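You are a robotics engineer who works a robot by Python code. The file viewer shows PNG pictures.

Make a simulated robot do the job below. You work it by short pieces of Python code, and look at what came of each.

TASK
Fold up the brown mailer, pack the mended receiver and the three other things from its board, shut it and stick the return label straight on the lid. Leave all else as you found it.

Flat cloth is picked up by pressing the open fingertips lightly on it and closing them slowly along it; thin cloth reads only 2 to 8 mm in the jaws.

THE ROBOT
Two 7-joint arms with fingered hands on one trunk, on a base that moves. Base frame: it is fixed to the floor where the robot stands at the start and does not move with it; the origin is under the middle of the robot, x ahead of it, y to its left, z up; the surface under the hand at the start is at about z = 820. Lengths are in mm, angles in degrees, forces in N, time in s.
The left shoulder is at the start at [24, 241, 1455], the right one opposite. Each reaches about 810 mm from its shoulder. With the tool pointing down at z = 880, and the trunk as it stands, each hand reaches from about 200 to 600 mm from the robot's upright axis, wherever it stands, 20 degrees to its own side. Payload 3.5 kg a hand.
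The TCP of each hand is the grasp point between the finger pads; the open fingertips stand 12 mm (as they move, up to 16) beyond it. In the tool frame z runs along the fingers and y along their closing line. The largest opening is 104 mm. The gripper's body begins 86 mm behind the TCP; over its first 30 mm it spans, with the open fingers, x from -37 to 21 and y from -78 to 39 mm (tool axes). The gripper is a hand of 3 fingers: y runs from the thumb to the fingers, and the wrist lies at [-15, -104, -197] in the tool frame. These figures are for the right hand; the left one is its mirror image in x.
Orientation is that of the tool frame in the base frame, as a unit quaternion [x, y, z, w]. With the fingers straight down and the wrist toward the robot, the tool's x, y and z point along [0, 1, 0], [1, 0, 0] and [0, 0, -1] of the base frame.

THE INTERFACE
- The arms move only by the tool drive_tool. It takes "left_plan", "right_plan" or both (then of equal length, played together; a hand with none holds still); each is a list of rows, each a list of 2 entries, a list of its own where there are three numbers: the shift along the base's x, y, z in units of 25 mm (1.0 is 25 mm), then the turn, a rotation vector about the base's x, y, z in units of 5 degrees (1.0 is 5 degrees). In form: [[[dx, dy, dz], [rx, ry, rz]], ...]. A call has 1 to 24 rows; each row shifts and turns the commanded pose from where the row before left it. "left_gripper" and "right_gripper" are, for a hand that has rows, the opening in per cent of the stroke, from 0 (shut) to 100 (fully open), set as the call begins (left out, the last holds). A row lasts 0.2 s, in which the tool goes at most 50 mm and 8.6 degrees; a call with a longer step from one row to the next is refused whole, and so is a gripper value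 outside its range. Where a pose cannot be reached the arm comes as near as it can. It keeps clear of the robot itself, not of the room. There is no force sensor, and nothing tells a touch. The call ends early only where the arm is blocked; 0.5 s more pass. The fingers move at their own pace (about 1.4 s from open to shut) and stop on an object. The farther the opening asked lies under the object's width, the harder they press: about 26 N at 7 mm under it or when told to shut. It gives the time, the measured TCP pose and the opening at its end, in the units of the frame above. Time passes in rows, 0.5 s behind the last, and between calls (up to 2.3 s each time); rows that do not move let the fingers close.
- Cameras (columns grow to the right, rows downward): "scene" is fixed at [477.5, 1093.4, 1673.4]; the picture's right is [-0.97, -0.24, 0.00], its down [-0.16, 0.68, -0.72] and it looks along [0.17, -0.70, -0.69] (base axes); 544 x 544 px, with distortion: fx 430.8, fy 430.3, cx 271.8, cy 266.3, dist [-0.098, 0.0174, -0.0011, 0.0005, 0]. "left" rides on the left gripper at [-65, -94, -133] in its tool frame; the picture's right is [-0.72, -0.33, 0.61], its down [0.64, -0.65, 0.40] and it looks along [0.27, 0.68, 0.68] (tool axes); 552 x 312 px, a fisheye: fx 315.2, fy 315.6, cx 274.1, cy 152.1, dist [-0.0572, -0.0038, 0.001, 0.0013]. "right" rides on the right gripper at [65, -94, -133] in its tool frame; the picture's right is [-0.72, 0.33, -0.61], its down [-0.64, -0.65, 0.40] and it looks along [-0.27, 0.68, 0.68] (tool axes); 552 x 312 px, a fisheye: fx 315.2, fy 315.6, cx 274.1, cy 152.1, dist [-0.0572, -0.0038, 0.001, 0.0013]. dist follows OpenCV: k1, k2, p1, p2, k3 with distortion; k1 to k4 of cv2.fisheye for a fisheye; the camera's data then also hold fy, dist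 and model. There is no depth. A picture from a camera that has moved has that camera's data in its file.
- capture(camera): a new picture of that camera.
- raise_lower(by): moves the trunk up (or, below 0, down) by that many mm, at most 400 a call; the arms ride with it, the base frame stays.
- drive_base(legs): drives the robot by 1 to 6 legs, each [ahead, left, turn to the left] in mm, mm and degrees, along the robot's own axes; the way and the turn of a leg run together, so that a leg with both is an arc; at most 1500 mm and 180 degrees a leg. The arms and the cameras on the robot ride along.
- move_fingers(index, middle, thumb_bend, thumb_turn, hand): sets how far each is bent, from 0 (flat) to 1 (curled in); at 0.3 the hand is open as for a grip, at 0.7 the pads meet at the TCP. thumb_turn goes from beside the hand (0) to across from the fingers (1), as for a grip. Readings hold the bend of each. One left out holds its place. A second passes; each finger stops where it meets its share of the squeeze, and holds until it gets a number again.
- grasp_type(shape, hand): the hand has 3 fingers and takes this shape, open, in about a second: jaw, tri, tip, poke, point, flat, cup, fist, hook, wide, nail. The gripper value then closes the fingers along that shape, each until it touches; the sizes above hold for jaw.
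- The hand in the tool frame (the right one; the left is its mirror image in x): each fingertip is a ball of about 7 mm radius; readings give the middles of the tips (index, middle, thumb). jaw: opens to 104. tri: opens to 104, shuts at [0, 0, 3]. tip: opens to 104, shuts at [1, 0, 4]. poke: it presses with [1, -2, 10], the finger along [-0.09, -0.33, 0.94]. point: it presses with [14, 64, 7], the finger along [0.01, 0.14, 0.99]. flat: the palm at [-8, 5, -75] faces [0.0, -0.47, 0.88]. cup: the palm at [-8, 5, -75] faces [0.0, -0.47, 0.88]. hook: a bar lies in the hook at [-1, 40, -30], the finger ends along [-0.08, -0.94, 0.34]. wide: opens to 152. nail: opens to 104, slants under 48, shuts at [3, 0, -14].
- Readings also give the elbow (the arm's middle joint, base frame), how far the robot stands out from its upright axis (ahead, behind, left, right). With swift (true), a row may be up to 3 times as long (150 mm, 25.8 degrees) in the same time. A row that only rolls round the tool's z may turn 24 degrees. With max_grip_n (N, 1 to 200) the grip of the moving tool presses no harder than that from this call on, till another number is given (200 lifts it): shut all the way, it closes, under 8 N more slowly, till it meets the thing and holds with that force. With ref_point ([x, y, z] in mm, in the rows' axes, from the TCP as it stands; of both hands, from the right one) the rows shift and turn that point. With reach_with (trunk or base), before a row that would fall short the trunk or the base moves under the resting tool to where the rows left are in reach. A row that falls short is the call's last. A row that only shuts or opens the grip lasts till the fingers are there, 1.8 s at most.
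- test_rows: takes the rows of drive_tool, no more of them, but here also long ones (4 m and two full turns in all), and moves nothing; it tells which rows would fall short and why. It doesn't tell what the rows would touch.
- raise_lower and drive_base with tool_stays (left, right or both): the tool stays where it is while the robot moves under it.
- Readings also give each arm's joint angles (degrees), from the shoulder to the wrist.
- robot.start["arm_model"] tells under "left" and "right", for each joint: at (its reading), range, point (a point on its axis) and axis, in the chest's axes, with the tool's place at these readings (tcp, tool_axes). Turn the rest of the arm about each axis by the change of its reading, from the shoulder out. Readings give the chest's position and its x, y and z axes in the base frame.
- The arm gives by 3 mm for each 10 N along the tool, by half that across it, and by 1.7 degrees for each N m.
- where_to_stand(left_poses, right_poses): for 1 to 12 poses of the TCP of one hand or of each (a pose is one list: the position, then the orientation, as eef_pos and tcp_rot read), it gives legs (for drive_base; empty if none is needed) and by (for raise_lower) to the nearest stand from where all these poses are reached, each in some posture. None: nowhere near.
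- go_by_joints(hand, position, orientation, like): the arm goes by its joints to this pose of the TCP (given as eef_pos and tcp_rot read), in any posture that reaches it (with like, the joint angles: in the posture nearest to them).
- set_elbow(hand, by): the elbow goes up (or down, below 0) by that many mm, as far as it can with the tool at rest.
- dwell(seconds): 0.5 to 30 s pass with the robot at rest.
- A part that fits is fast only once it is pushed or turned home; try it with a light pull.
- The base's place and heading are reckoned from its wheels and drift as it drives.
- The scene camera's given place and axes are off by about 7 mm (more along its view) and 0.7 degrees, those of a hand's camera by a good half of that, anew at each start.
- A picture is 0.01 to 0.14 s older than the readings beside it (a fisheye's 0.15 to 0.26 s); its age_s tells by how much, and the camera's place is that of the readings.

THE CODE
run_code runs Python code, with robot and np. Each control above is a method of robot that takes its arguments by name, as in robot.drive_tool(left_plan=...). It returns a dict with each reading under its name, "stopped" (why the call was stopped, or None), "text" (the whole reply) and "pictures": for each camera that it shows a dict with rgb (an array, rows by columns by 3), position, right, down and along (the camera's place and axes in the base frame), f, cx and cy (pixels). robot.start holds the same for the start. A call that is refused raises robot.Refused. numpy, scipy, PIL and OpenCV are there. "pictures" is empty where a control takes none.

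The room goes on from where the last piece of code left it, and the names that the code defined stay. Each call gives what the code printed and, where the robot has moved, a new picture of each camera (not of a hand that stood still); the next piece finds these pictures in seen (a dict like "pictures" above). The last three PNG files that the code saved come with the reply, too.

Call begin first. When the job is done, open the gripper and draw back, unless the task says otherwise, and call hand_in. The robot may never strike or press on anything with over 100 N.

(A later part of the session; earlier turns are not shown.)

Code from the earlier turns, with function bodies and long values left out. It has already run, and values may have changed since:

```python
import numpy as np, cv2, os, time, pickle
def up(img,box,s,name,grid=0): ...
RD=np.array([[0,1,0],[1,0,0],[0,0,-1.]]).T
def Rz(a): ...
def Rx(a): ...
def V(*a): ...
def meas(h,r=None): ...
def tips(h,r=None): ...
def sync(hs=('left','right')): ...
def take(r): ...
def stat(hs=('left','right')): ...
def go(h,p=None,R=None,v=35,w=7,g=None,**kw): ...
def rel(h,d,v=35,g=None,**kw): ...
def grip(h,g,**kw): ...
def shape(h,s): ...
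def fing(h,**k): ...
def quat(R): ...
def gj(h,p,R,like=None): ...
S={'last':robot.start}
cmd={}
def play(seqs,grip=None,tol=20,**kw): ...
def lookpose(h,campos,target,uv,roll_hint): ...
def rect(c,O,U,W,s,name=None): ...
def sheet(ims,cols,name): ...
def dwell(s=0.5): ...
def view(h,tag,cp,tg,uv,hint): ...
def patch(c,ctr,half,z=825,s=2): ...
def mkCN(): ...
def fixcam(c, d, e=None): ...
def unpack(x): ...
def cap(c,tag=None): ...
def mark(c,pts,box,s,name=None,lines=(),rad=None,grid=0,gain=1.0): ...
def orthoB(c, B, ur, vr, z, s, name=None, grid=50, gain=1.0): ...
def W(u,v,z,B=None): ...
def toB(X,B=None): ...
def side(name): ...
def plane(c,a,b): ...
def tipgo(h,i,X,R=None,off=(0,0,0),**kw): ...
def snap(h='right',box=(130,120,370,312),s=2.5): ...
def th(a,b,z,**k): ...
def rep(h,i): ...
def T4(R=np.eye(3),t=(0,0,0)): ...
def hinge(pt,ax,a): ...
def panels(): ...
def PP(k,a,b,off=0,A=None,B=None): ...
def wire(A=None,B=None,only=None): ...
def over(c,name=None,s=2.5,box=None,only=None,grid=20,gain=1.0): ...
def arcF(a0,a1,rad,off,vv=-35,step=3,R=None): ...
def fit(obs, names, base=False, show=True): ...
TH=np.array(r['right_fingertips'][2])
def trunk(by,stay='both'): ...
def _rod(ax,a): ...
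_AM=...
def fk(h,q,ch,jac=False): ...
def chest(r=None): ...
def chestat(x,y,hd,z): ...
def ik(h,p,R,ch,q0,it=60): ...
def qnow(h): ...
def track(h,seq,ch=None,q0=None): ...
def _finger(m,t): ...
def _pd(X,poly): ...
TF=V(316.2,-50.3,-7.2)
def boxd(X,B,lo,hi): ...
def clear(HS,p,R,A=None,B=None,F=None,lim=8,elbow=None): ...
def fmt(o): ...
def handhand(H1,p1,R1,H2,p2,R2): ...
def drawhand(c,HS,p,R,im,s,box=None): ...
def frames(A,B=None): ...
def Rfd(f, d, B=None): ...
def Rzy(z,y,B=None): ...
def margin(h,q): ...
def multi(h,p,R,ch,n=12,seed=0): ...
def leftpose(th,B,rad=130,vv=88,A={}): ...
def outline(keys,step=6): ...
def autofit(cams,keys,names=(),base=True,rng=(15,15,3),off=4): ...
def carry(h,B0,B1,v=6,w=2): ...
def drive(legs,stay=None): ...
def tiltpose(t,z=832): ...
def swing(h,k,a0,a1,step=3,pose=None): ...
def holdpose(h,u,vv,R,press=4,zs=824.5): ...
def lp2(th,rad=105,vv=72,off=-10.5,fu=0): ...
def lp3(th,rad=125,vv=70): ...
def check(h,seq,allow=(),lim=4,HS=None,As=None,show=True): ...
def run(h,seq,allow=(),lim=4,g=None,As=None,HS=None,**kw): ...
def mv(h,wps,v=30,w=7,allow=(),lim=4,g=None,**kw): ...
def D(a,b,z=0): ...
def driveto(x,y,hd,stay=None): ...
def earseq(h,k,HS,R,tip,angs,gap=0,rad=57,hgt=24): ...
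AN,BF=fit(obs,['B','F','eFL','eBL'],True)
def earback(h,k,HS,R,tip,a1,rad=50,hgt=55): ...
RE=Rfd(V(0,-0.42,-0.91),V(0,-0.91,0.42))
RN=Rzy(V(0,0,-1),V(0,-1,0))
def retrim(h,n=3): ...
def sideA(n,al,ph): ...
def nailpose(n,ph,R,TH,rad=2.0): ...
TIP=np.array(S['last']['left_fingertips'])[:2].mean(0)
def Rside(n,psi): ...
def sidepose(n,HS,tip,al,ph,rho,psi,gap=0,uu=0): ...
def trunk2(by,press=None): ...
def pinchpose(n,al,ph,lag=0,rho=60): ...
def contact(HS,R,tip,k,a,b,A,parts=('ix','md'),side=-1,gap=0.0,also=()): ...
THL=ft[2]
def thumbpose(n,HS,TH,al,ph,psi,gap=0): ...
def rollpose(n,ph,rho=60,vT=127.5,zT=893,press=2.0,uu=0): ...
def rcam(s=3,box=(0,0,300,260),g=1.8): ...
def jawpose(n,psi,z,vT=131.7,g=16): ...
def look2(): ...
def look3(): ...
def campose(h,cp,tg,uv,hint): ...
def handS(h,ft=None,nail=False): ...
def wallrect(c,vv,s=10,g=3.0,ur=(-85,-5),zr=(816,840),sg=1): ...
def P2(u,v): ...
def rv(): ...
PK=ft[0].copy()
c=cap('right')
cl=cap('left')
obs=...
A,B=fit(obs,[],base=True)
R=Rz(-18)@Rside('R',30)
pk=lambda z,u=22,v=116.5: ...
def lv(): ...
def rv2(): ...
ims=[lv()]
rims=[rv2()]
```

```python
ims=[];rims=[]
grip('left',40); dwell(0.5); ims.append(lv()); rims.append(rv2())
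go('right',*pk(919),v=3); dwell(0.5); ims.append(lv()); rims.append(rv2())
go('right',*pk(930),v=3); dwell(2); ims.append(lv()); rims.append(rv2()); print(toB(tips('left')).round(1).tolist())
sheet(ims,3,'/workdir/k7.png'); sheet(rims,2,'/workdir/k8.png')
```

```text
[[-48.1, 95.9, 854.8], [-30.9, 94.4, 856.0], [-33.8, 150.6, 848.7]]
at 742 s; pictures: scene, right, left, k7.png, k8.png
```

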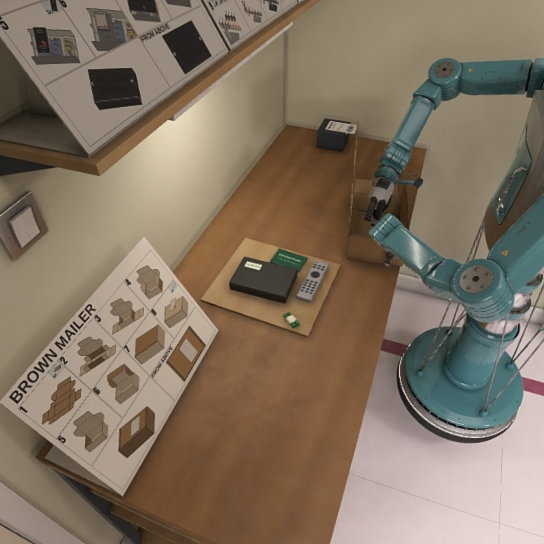

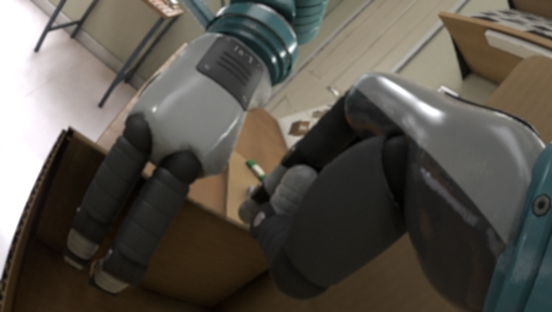

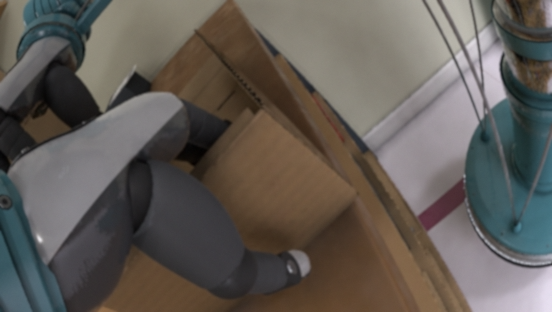

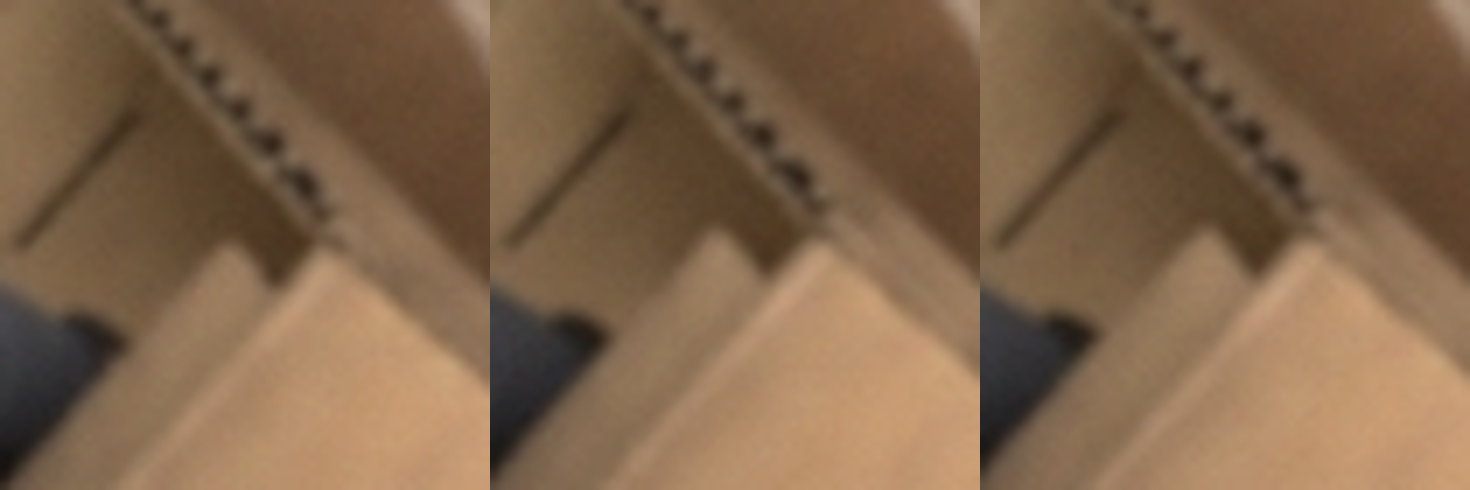

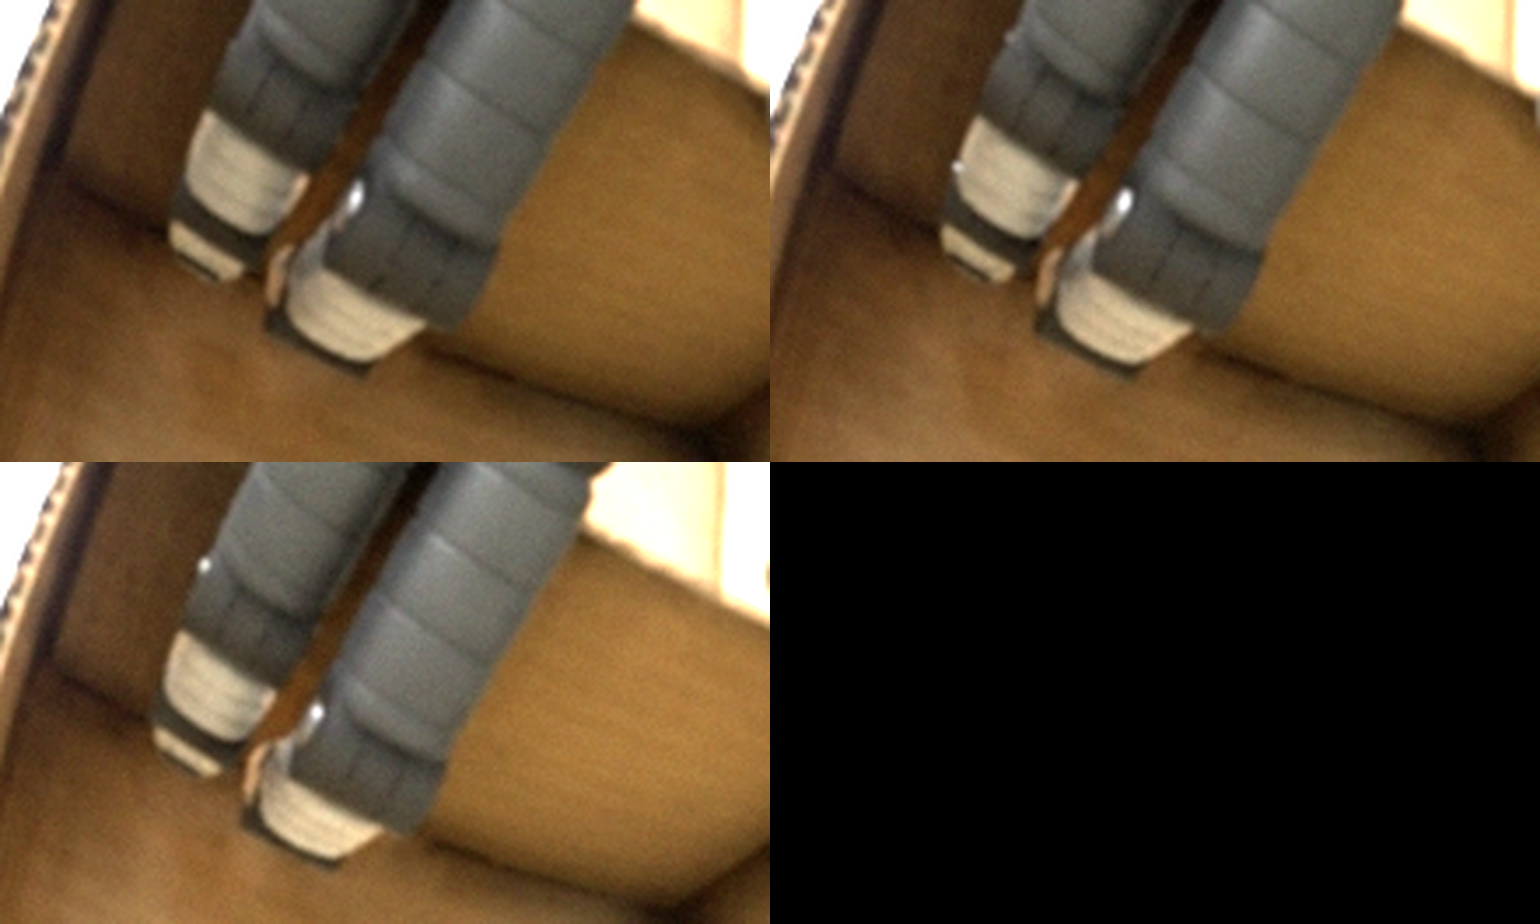

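```python
AN.update(oL=90,sL=90,iL=90,eFL=90,eBL=90)
mv('right',[(cmd['right'][0]+V(0,0,15),None),(cmd['right'][0]+D(-10,-120,30),None)],v=20,lim=3)
mv('left',[(cmd['left'][0]+V(0,0,100),None),(W(-20,200,990),None)],v=20,lim=3)
R=Rside('R',20); HR=handS('right')
p=W(-25,-85,850)-R@PK
mv('right',[(p+V(0,0,110),R),(p,R)],v=20,lim=3)
N_,C_,r_=HR; X=toB(cmd['right'][0]+C_@R.T); m=X[:,2]-r_<912; k=np.argmin(np.where(m,X[:,0]-r_,999)); print(N_[k],X[k],r_[k])
du=(X[k,0]-r_[k])+78.2+42
rel('right',D(-du,0),v=6); dwell(0.5); rel('right',D(15,0),v=8); dwell(0.6); stat()
c=cap('right'); cl=cap('left'); up(np.clip(c['rgb']*1.7,0,255),None,2.5,'/workdir/m1.png',grid=20); up(np.clip(cl['rgb']*1.4,0,255),None,2.5,'/workdir/m2.png',grid=20)
```

```text
right ik 0 margin 20 hands (21, 'ix3', 'palm') | 
left ik 0 margin 31 hands (80, 'md1', 'ix2') | ix3/iL:11
right ik 0 margin 8 hands (161, 'md1', 'md1') | 
th1 [ -32.1 -147.5  919.5] 13.8
left p [388.3 245.4 988.9] err [-0.2  2.5 -1.1] a 0.2 w 41.7 jaw q [51, 64, -57, 112, 108, -61, -57] elb [214, 567, 1178]
right p [339.  -47.  854.1] err [-0.2  1.4  1.6] a 0.4 w 0.0 poke q [84, 36, -131, 89, -1, 32, 54] elb [226, -346, 1207]
at 754 s; pictures: scene, right, left, m1.png, m2.png
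```

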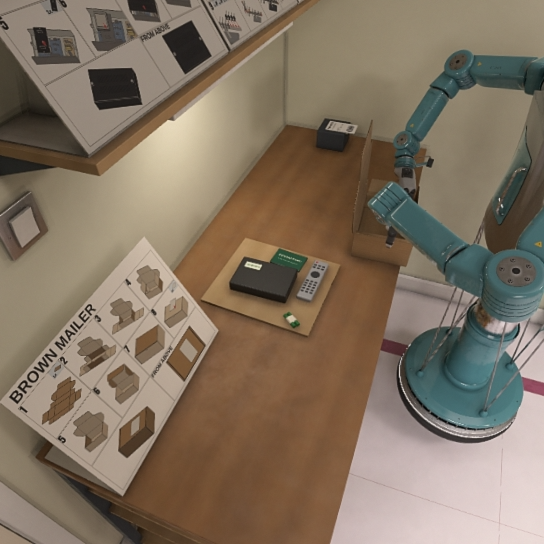

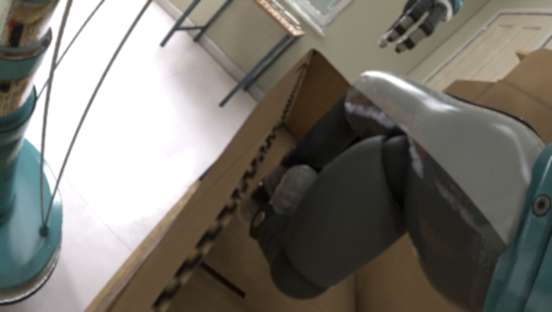

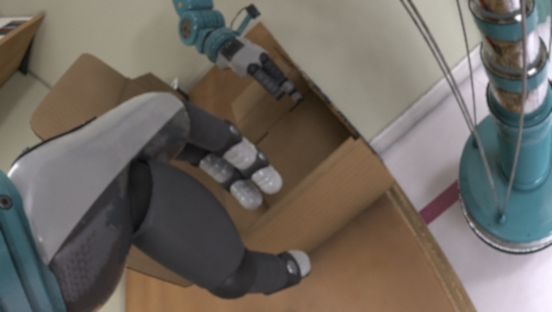

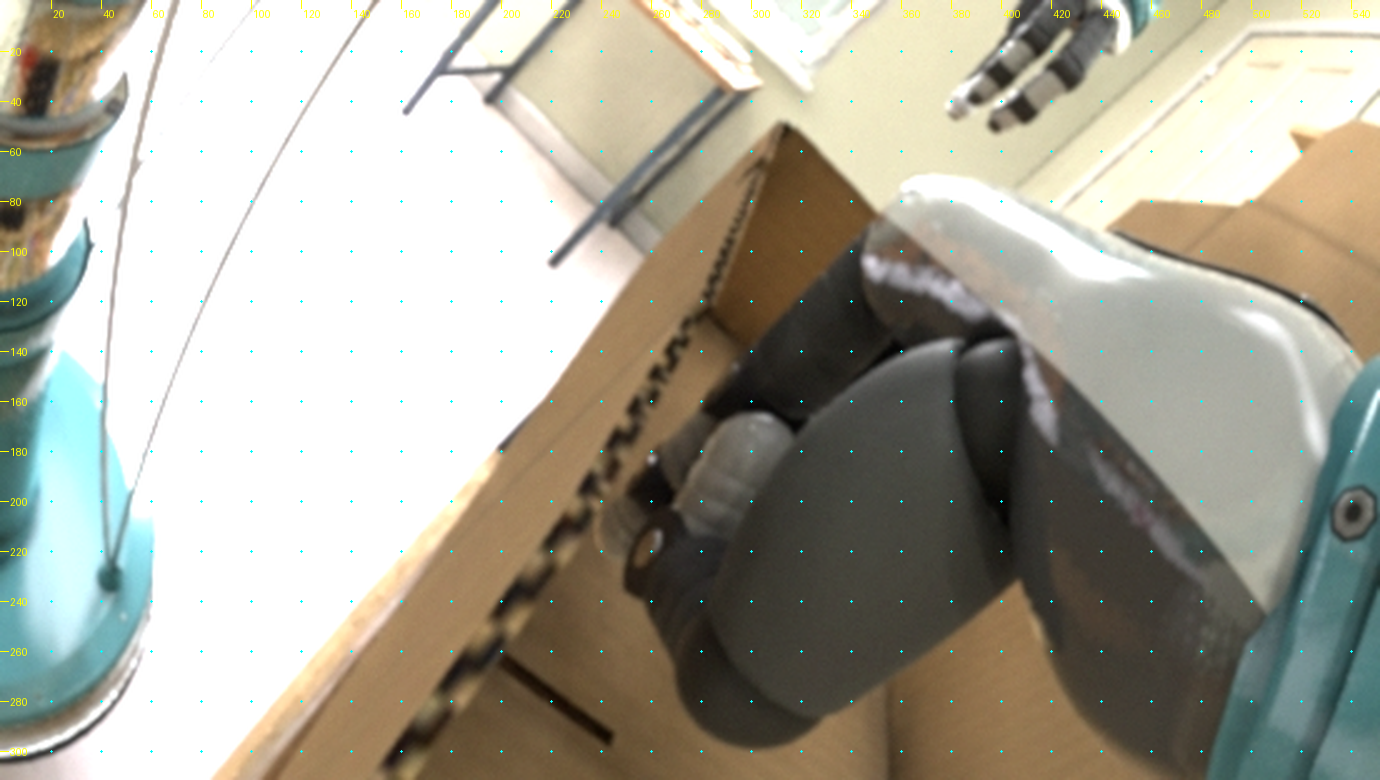

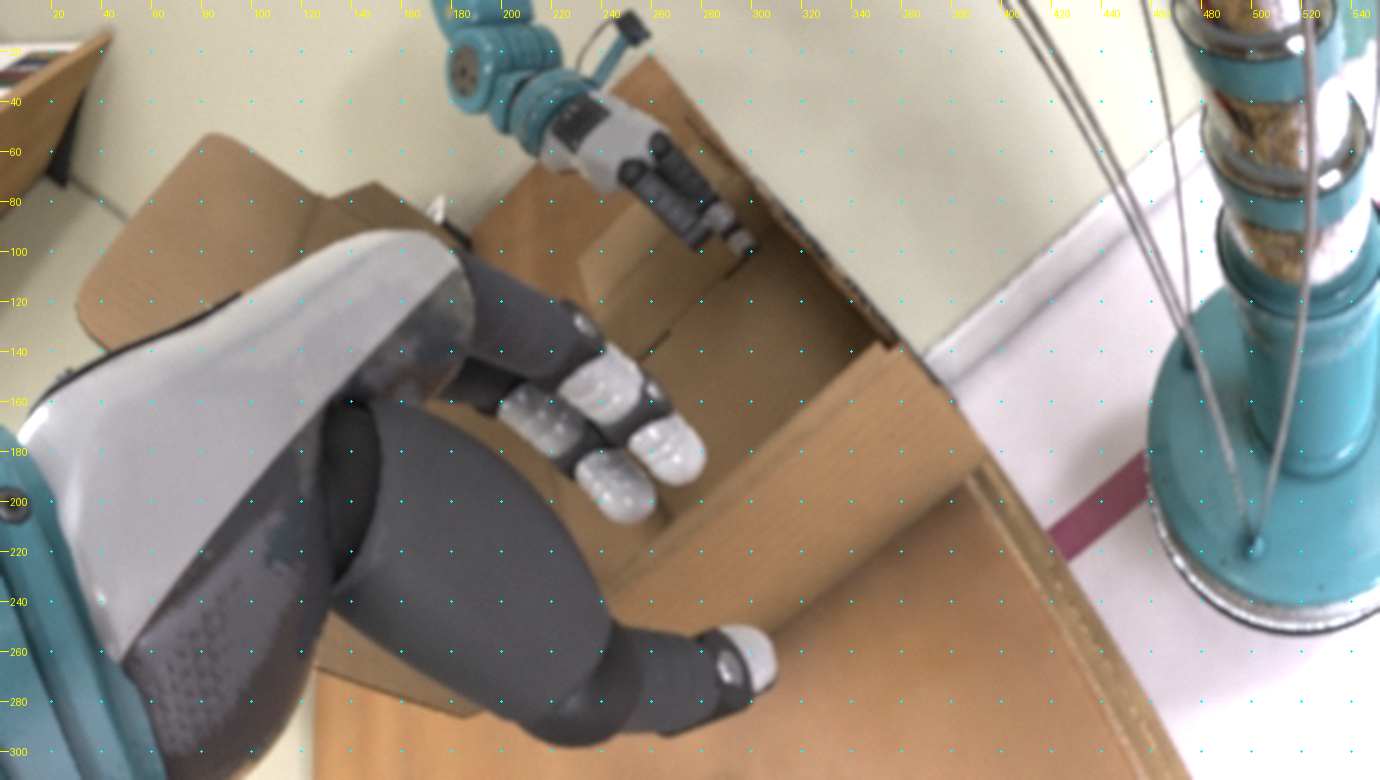

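```python
obs=[(cl,(394,182),'oL',-81,123.5),(cl,(186,286),'oL',81,123.5),(cl,(267,132),'base',25.5,-117),(c,(244,295),'base',-25.5,-117),(cl,(231,103),'iR',74,-302.6)]
A,B=fit(obs,[],base=True); BF=B.copy(); print(toB(W(0,0,0),TF))
sheet([over(cl,None,2.3,gain=1.4),over(c,None,2.3,gain=1.7)],1,'/workdir/m3.png')
print('RE',np.round(Rz(8).T.T@RE,2)); print('RN',np.round(Rz(8)@RN,2),'TH',TH,'THL',THL,'TIP',TIP)
```

```text
{} [416.1  27.4 -12.8] res [39.9 72.9  3.   8.5 12.7]
[89.4 89.7  0. ]
RE [[ 1.  -0.   0. ]
 [-0.  -0.9  0.3]
 [ 0.  -0.3 -0.9]]
RN [[ 1. -0.  0.]
 [-0. -1.  0.]
 [ 0.  0. -1.]] TH [  0.6 -22.8 -14.7] THL [ -0.2 -60.8   0.5] TIP [ 2.3 58.3  3. ]
at 754 s; pictures: m3.png
```

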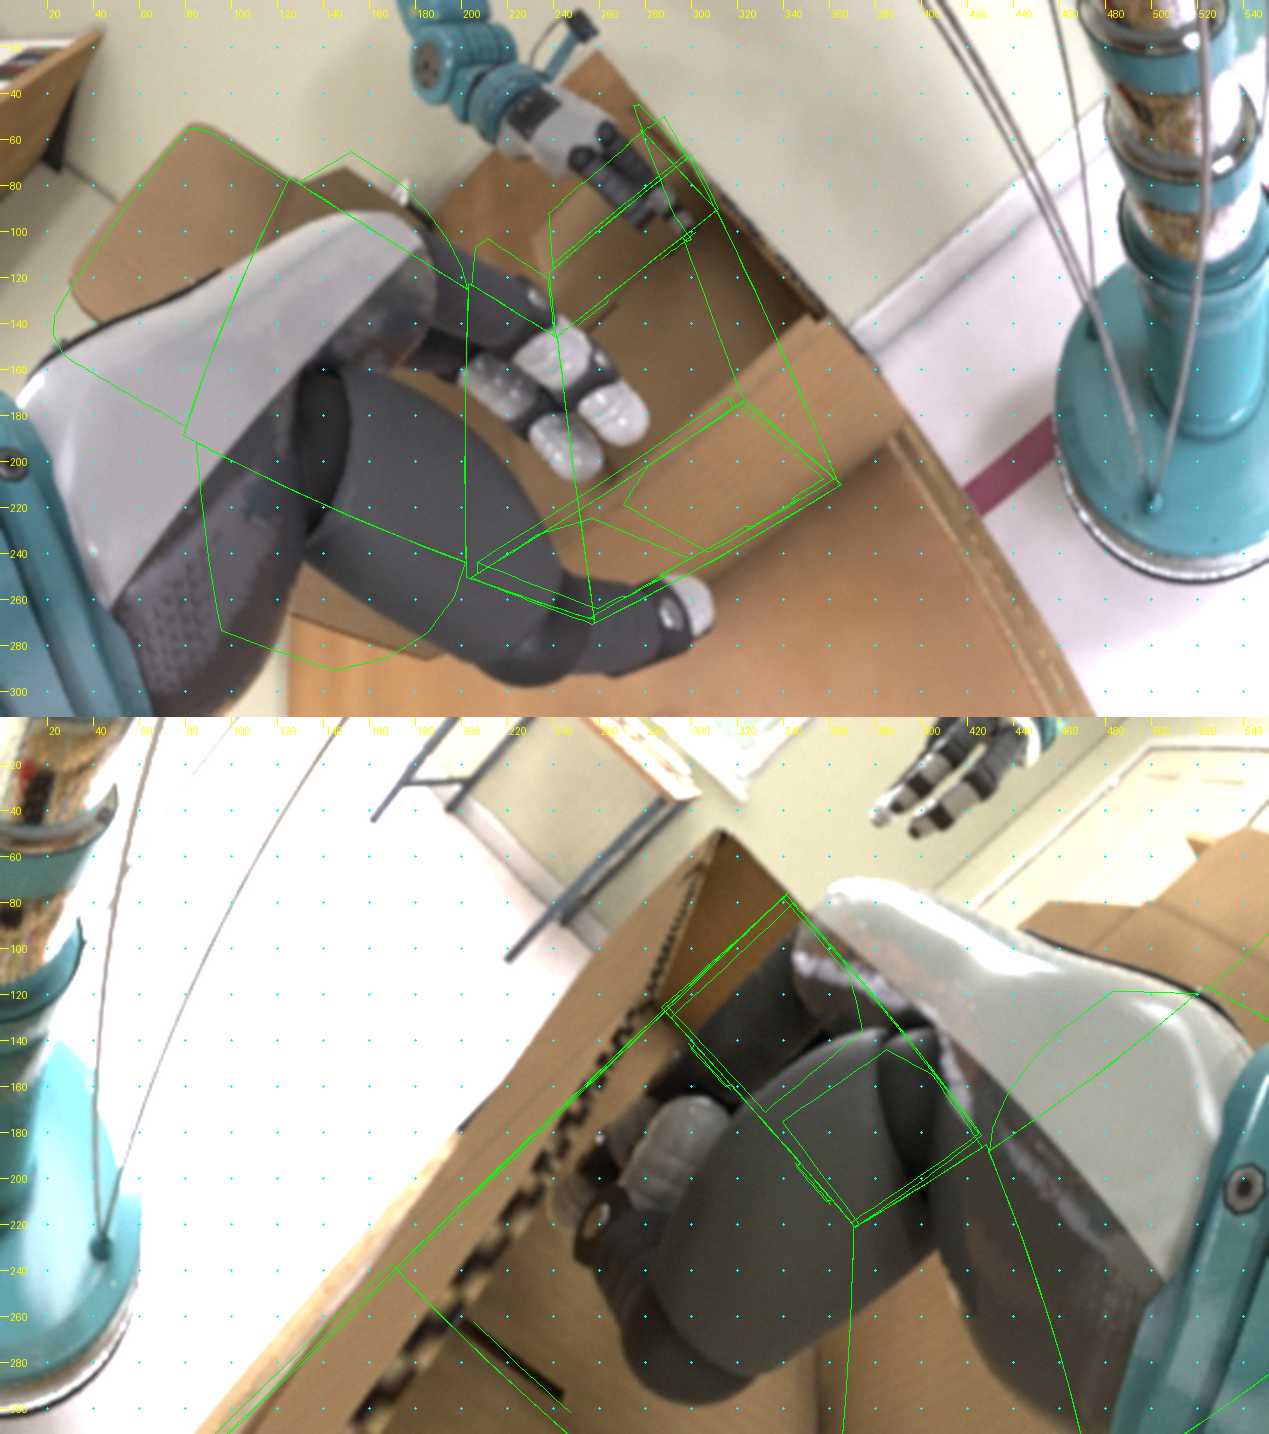

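```python
obs=[(cl,(394,182),'oL',-81,123.5),(cl,(267,132),'base',25.5,-117),(c,(244,295),'base',-25.5,-117),(cl,(231,103),'iR',74,-302.6),(c,(230,205),'F',(-168,-121),(-168,121)),(c,(280,122),'F',(-168,-121),(-168,121)),(c,(355,295),'base',(78.2,-100),(78.2,100))]
A,B=fit(obs,['F'],base=True); BF=B.copy(); AN['F']=A['F']; print(toB(W(0,0,0),TF))
sheet([over(cl,None,2.3,gain=1.4),over(c,None,2.3,gain=1.7)],1,'/workdir/m3.png')
```

```text
{'F': 87.5} [394.9  36.2  -4.2] res [2.1 0.7 0.8 0.7 2.1 3.6 0.1]
[67.2 95.6  0. ]
at 754 s; pictures: m3.png
```

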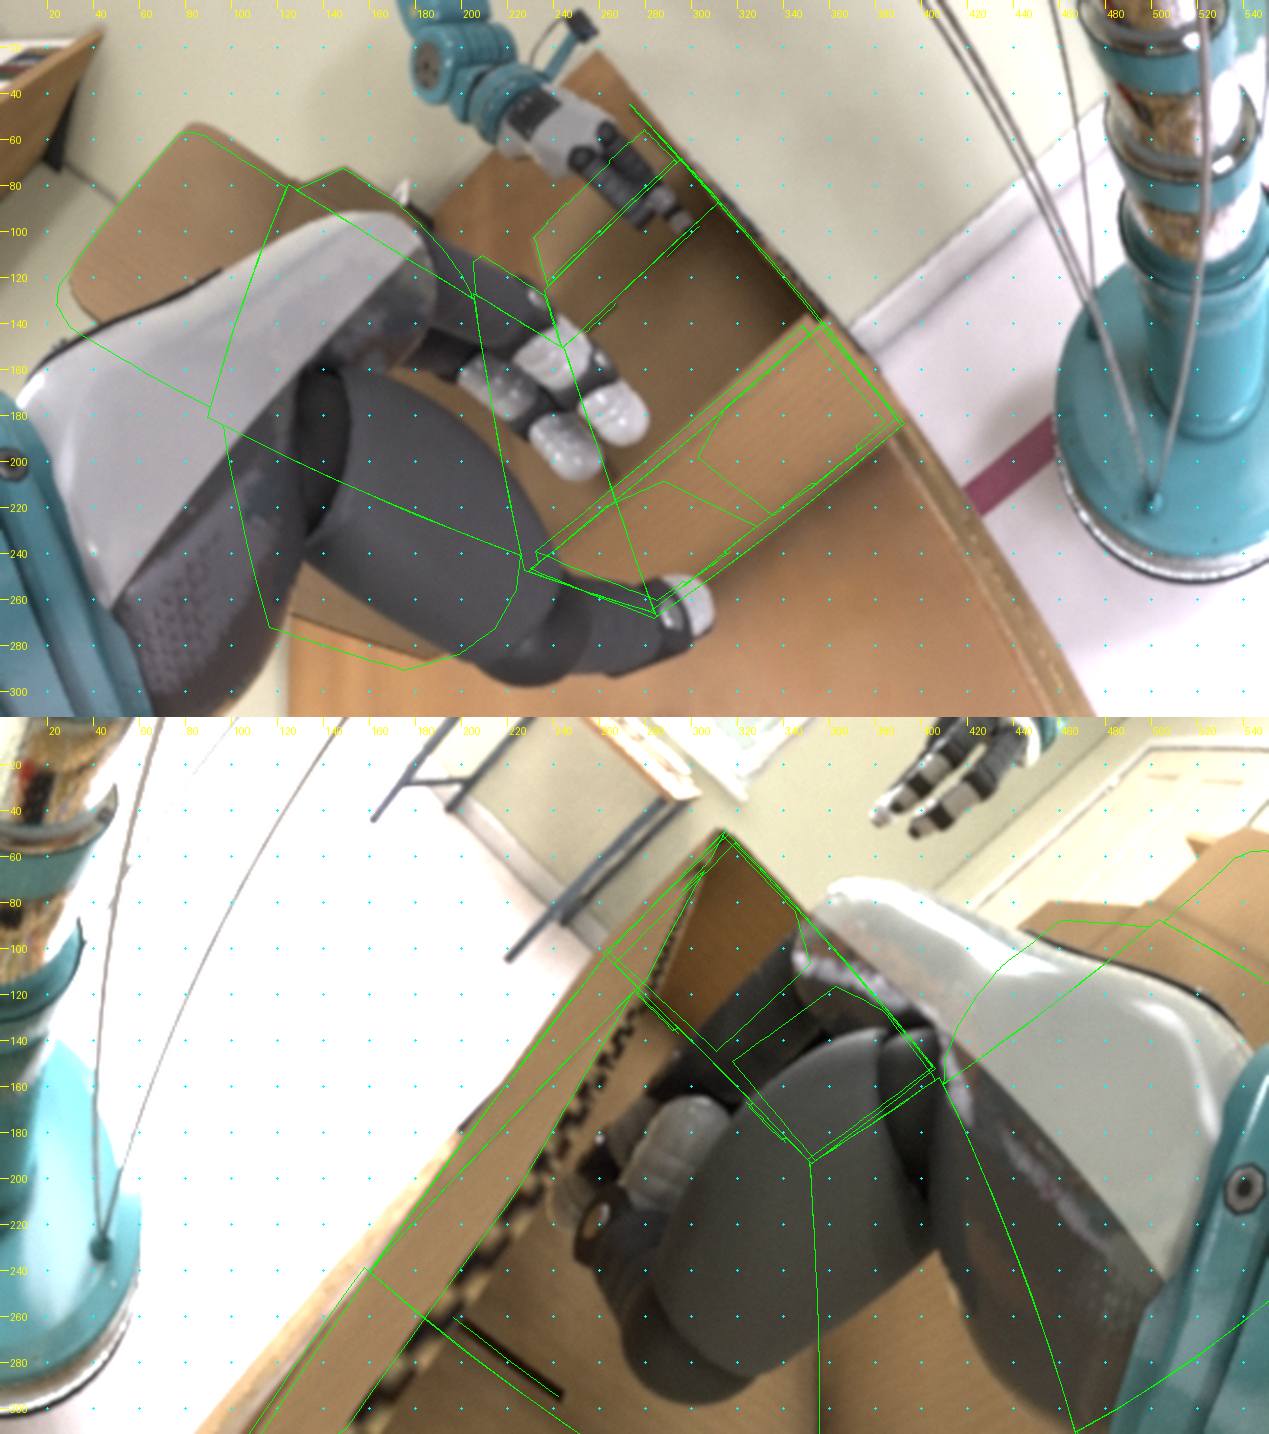

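View /workdir/m3.png

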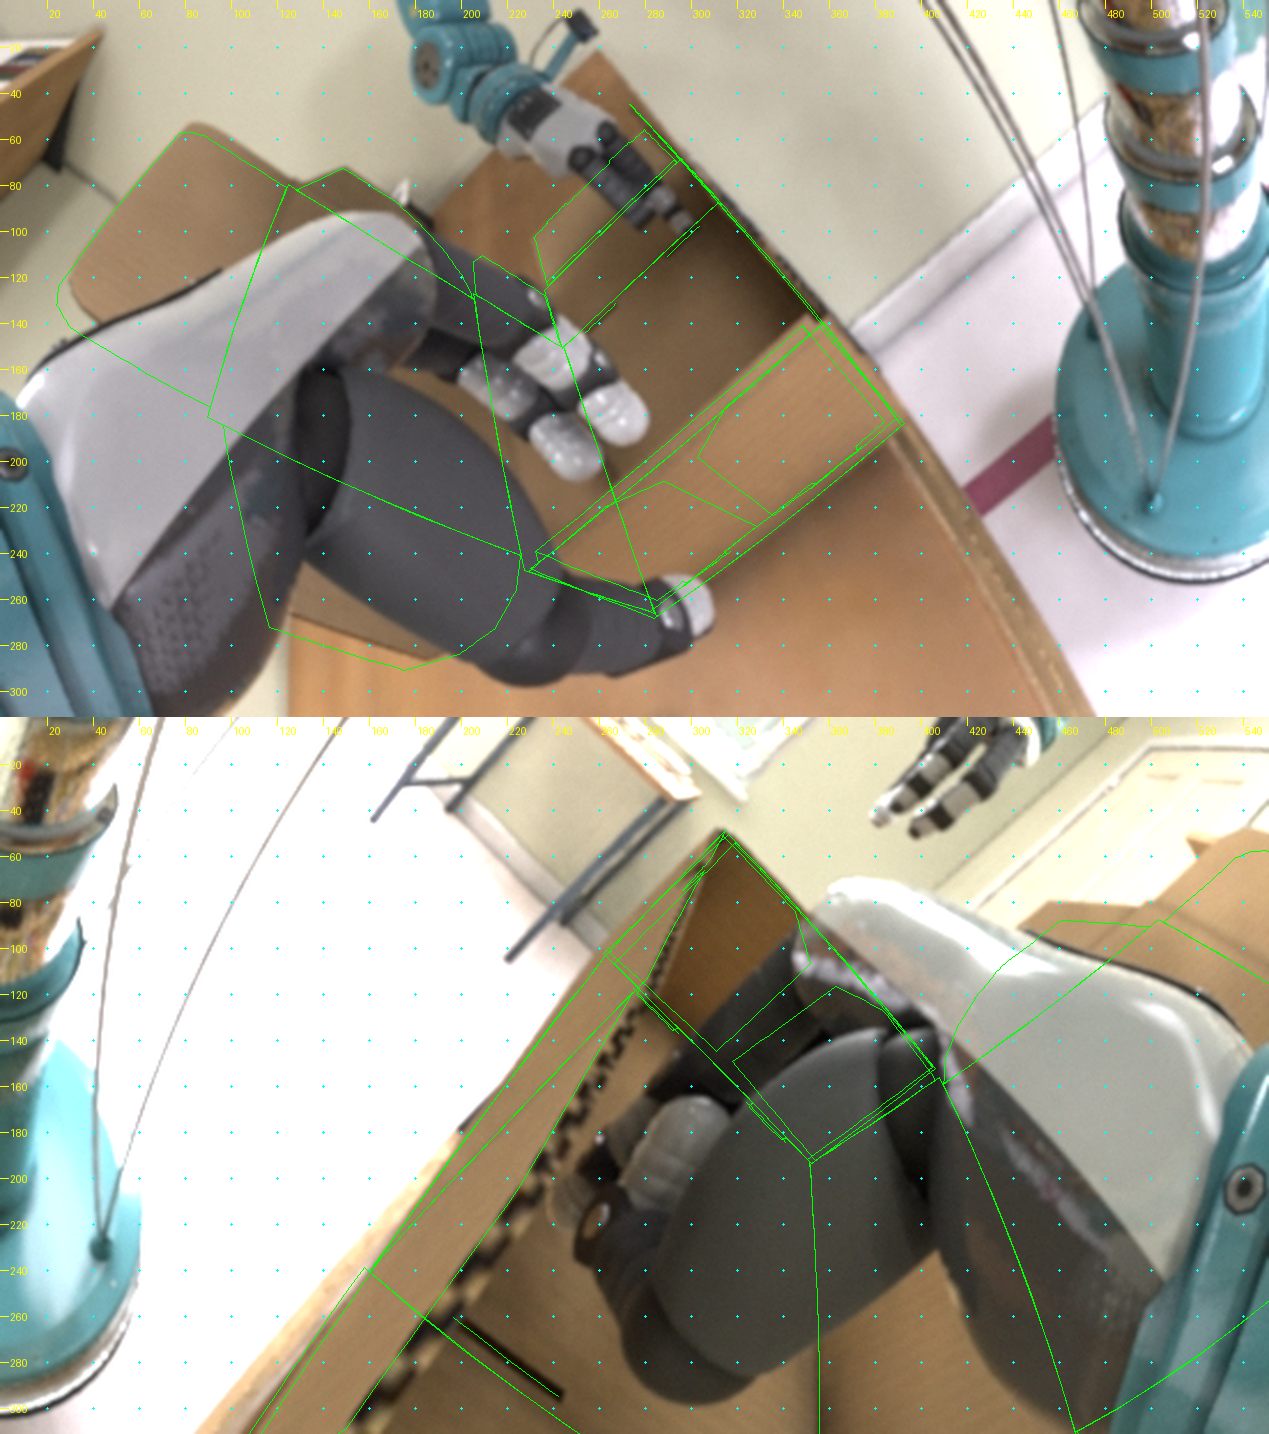

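```python
mv('right',[(cmd['right'][0]+D(18,0),None),(cmd['right'][0]+D(18,-20,110),None),(W(-30,-240,1000),None)],v=25,lim=2)
stat('right'); r=take(robot.set_elbow(hand='right',by=-200)); sync(); stat('right')
shape('right','jaw'); 
grip('left',62,max_grip_n=200)
hp=holdpose('left',5,25,Rz(BF[2])@Rx(-22)@RD,3.5)
wp=[(W(-25,120,1000),None),(W(-10,60,990),hp[1]),(hp[0]+V(0,0,100),hp[1]),(hp[0]+V(0,0,14),hp[1])]
mv('left',wp,v=25,lim=3); retrim('left'); go('left',hp[0]+V(0,0,6),v=4); go('left',*hp,v=4); stat(); dwell(0.5)
c=cap('right'); cl=cap('left'); sheet([over(cl,None,2.3,gain=1.6),over(c,None,2.3,gain=1.4)],1,'/workdir/m4.png')
```

```text
right ik 0 margin 19 hands (237, 'md1', 'md1') | 
right p [ 348.2 -200.3  998.1] err [ 1.   0.7 -1.9] a 0.2 w 0.0 poke q [100, 62, -122, 93, -23, 60, 75] elb [130, -430, 1275]
right p [ 348.2 -200.6  998.3] err [0. 0. 0.] a 0.0 w 0.0 poke q [29, 40, -11, 93, -78, 99, 107] elb [99, -362, 1074]
left ik 0 margin 10 hands (175, 'cam', 'ix3') | md3/base:11 th3/base:11
trim [ 2.  -4.1  1. ]
left p [400.9  58.1 838.3] err [-0.8  1.5  5.3] a 0.1 w 62.7 jaw q [27, 26, -64, 107, -2, -62, 82] elb [194, 412, 1018]
right p [ 347.9 -200.4  998.6] err [-0.3  0.2  0.3] a 0.3 w 98.8 jaw q [30, 41, -11, 93, -78, 99, 107] elb [101, -362, 1075]
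at 771 s; pictures: scene, right, left, m4.png
```

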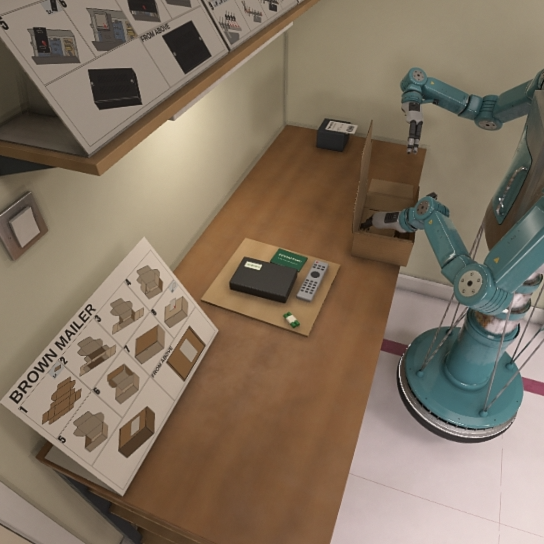

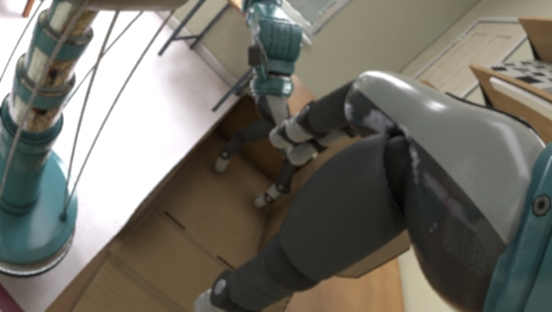

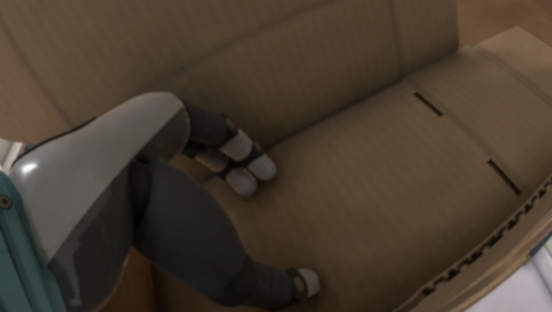

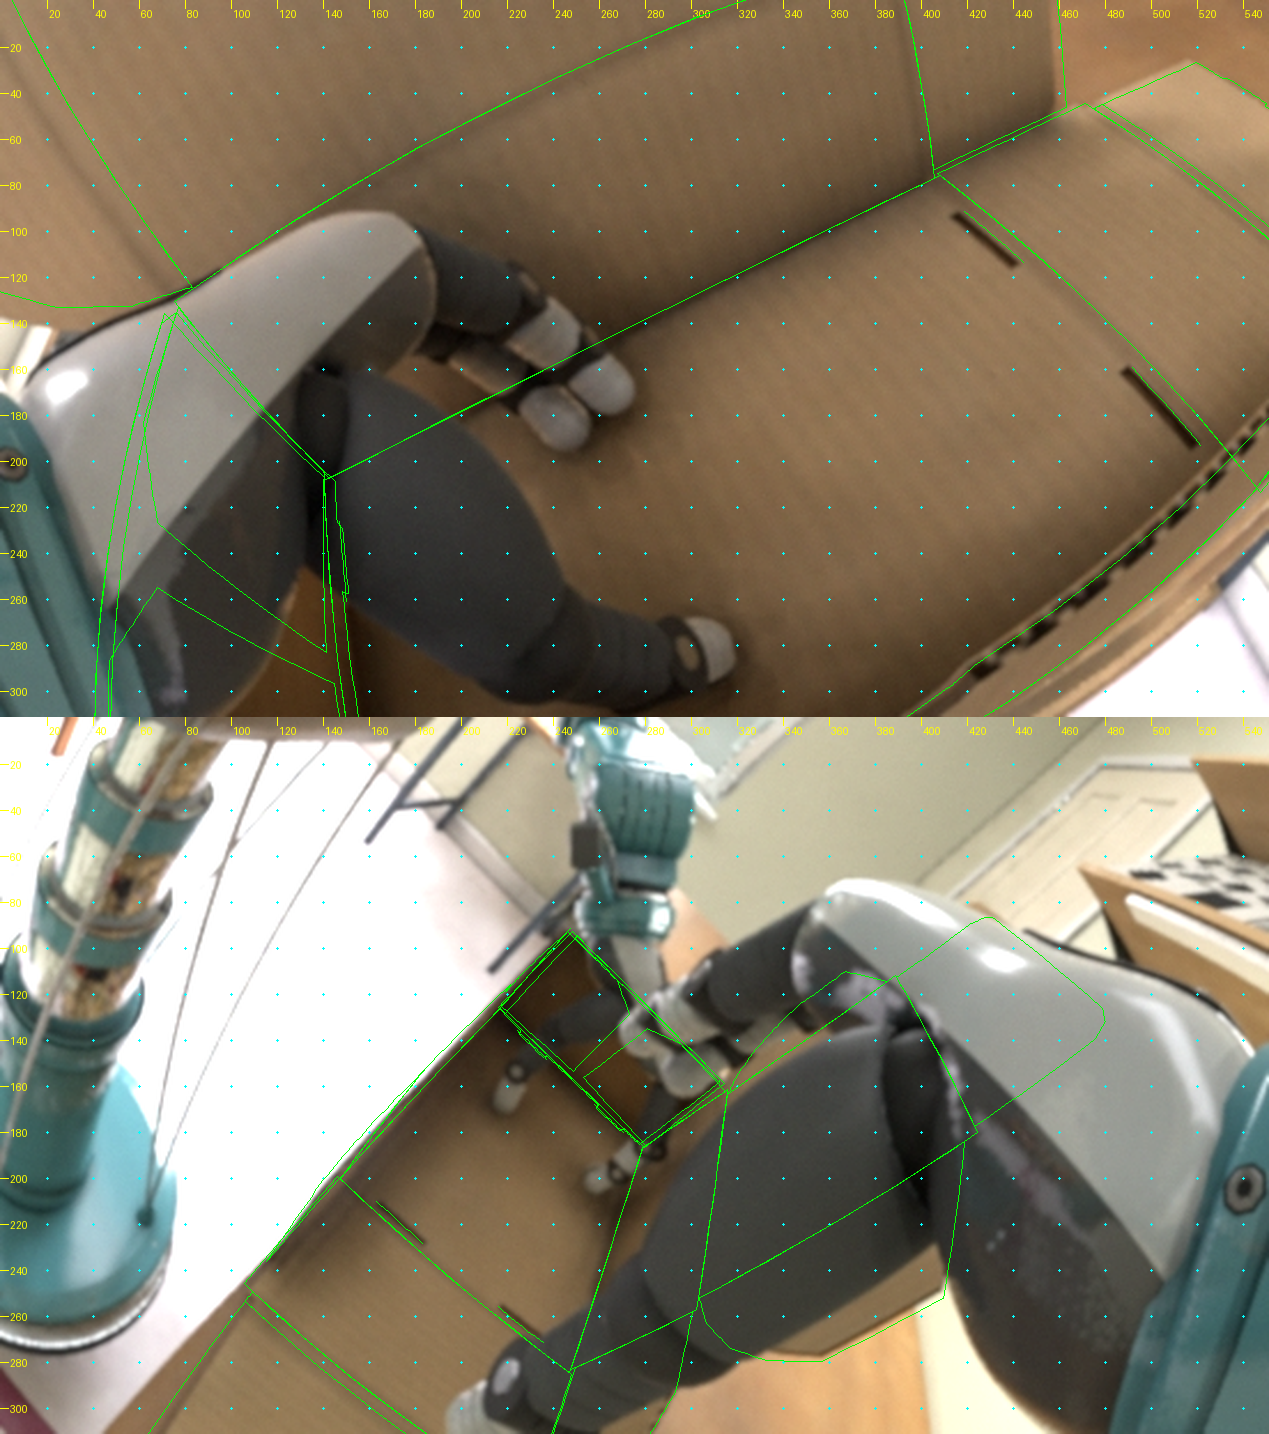

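```python
BF[:2]+=D(0,1.2)[:2]
print(_AM['right'][5].T)
RE=Rfd((0,0.42,-0.91),(0,0.91,0.42))
pF=W(-50,-320,1050)
for q,P in multi('right',pF,RE,chest(),n=16): print(np.round(q),P[3])
mv('right',[(pF,RE)],v=30,lim=5); stat('right')
```

```text
[[ -66.  -23. -147.    2. -164. -115. -172.]
 [ 170.  147.  147.  144.  164.  115.  172.]]
[-29. 139.   8. 114. -35.  41. 100.] [ 128.  -370.1 1450.8]
[  43.   55.  -24.  114.   86. -107.  -50.] [ 103.7 -413.9 1150.3]
[ 77.  70. -71. 114.  99. -84. -51.] [  90.2 -445.9 1247.6]
[ 132.  -21.  137.  114. -110.  -68. -164.] [ 253.3  -98.8 1434. ]
right ik 0 margin 16 hands (189, 'ix3', 'cam') | 
right p [ 320.3 -278.1 1052.4] err [-1.2 -0.   2.4] a 0.4 w 98.8 jaw q [48, 60, -31, 114, -91, 102, 130] elb [99, -425, 1171]
at 773 s; pictures: scene, right, left
```

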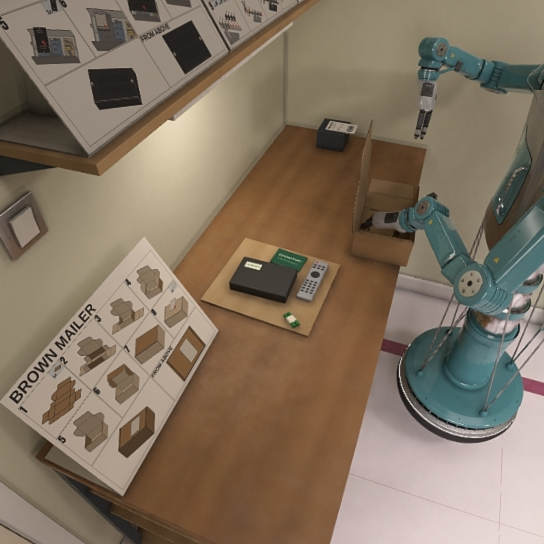

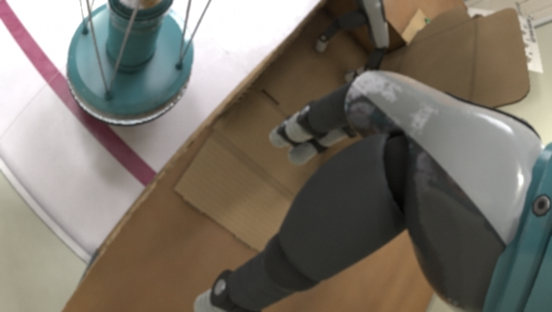

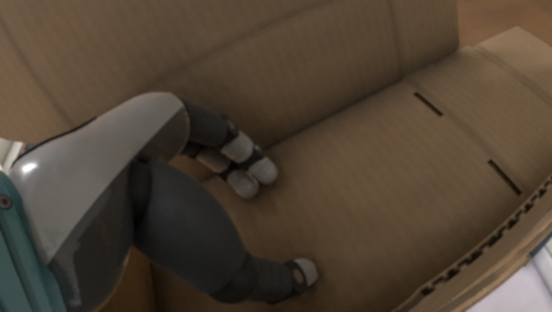

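```python
fing('right',index=.12,middle=.12); HR=handS('right'); ft=np.array(S['last']['right_fingertips']); TIP=ft[:2].mean(0); print(ft)
AN.update(eFR=0,eBR=0,oR=0,sR=0,iR=0)
def foldear(h,k,amax,R):
    HS=handS(h); angs=list(np.arange(0,amax,7.))+[amax]
    st=earseq(h,k,HS,R,TIP,[0],gap=10,hgt=27)[0]; sq=earseq(h,k,HS,R,TIP,angs,hgt=27)
    f=Rz(BF[2])@V(0,-0.42,0.91)
    mv(h,[(st[0]+f*110,R),st],v=25,lim=3)
    run(h,sq,allow=(k,),As=[{k:a} for a in angs],lim=2); dwell(0.6)
    back=earseq(h,k,HS,R,TIP,np.linspace(amax,70,7)[1:],gap=1,hgt=27)
    play({h:back}); AN[k]=88
foldear('right','eFR',127,RE); stat('right')
mv('right',[(cmd['right'][0]+D(0,-50,90),None)],lim=2,allow=('eFR',)); dwell(0.8)
c=cap('right'); cl=cap('left'); sheet([over(cl,None,2.3,gain=1.6),over(c,None,2.3,gain=1.4)],1,'/workdir/n1.png')
```

```text
[[  9.8  78.5  -7.8]
 [-11.6  89.5  -6.3]
 [ -0.3 -58.7   1.9]]
right ik 0 margin 17 hands (178, 'ix1', 'cam') | md1/eFR:10 md2/eFR:11
right ik 0 margin 25 hands (103, 'md3', 'th3') | ix1/eFR:-2 ix2/eFR:-2 ix3/eFR:-1 md3/eFR:-0 md1/eFR:-0 md2/eFR:0
right p [ 343.5 -199.9  877.7] err [ 0.7 -0.7  2.9] a 0.3 w 125.3 fingers q [35, 44, -44, 104, -115, 86, 128] elb [110, -367, 1088]
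right ik 0 margin 24 hands (167, 'ix1', 'cam') |
at 786 s; pictures: scene, right, n1.png
```

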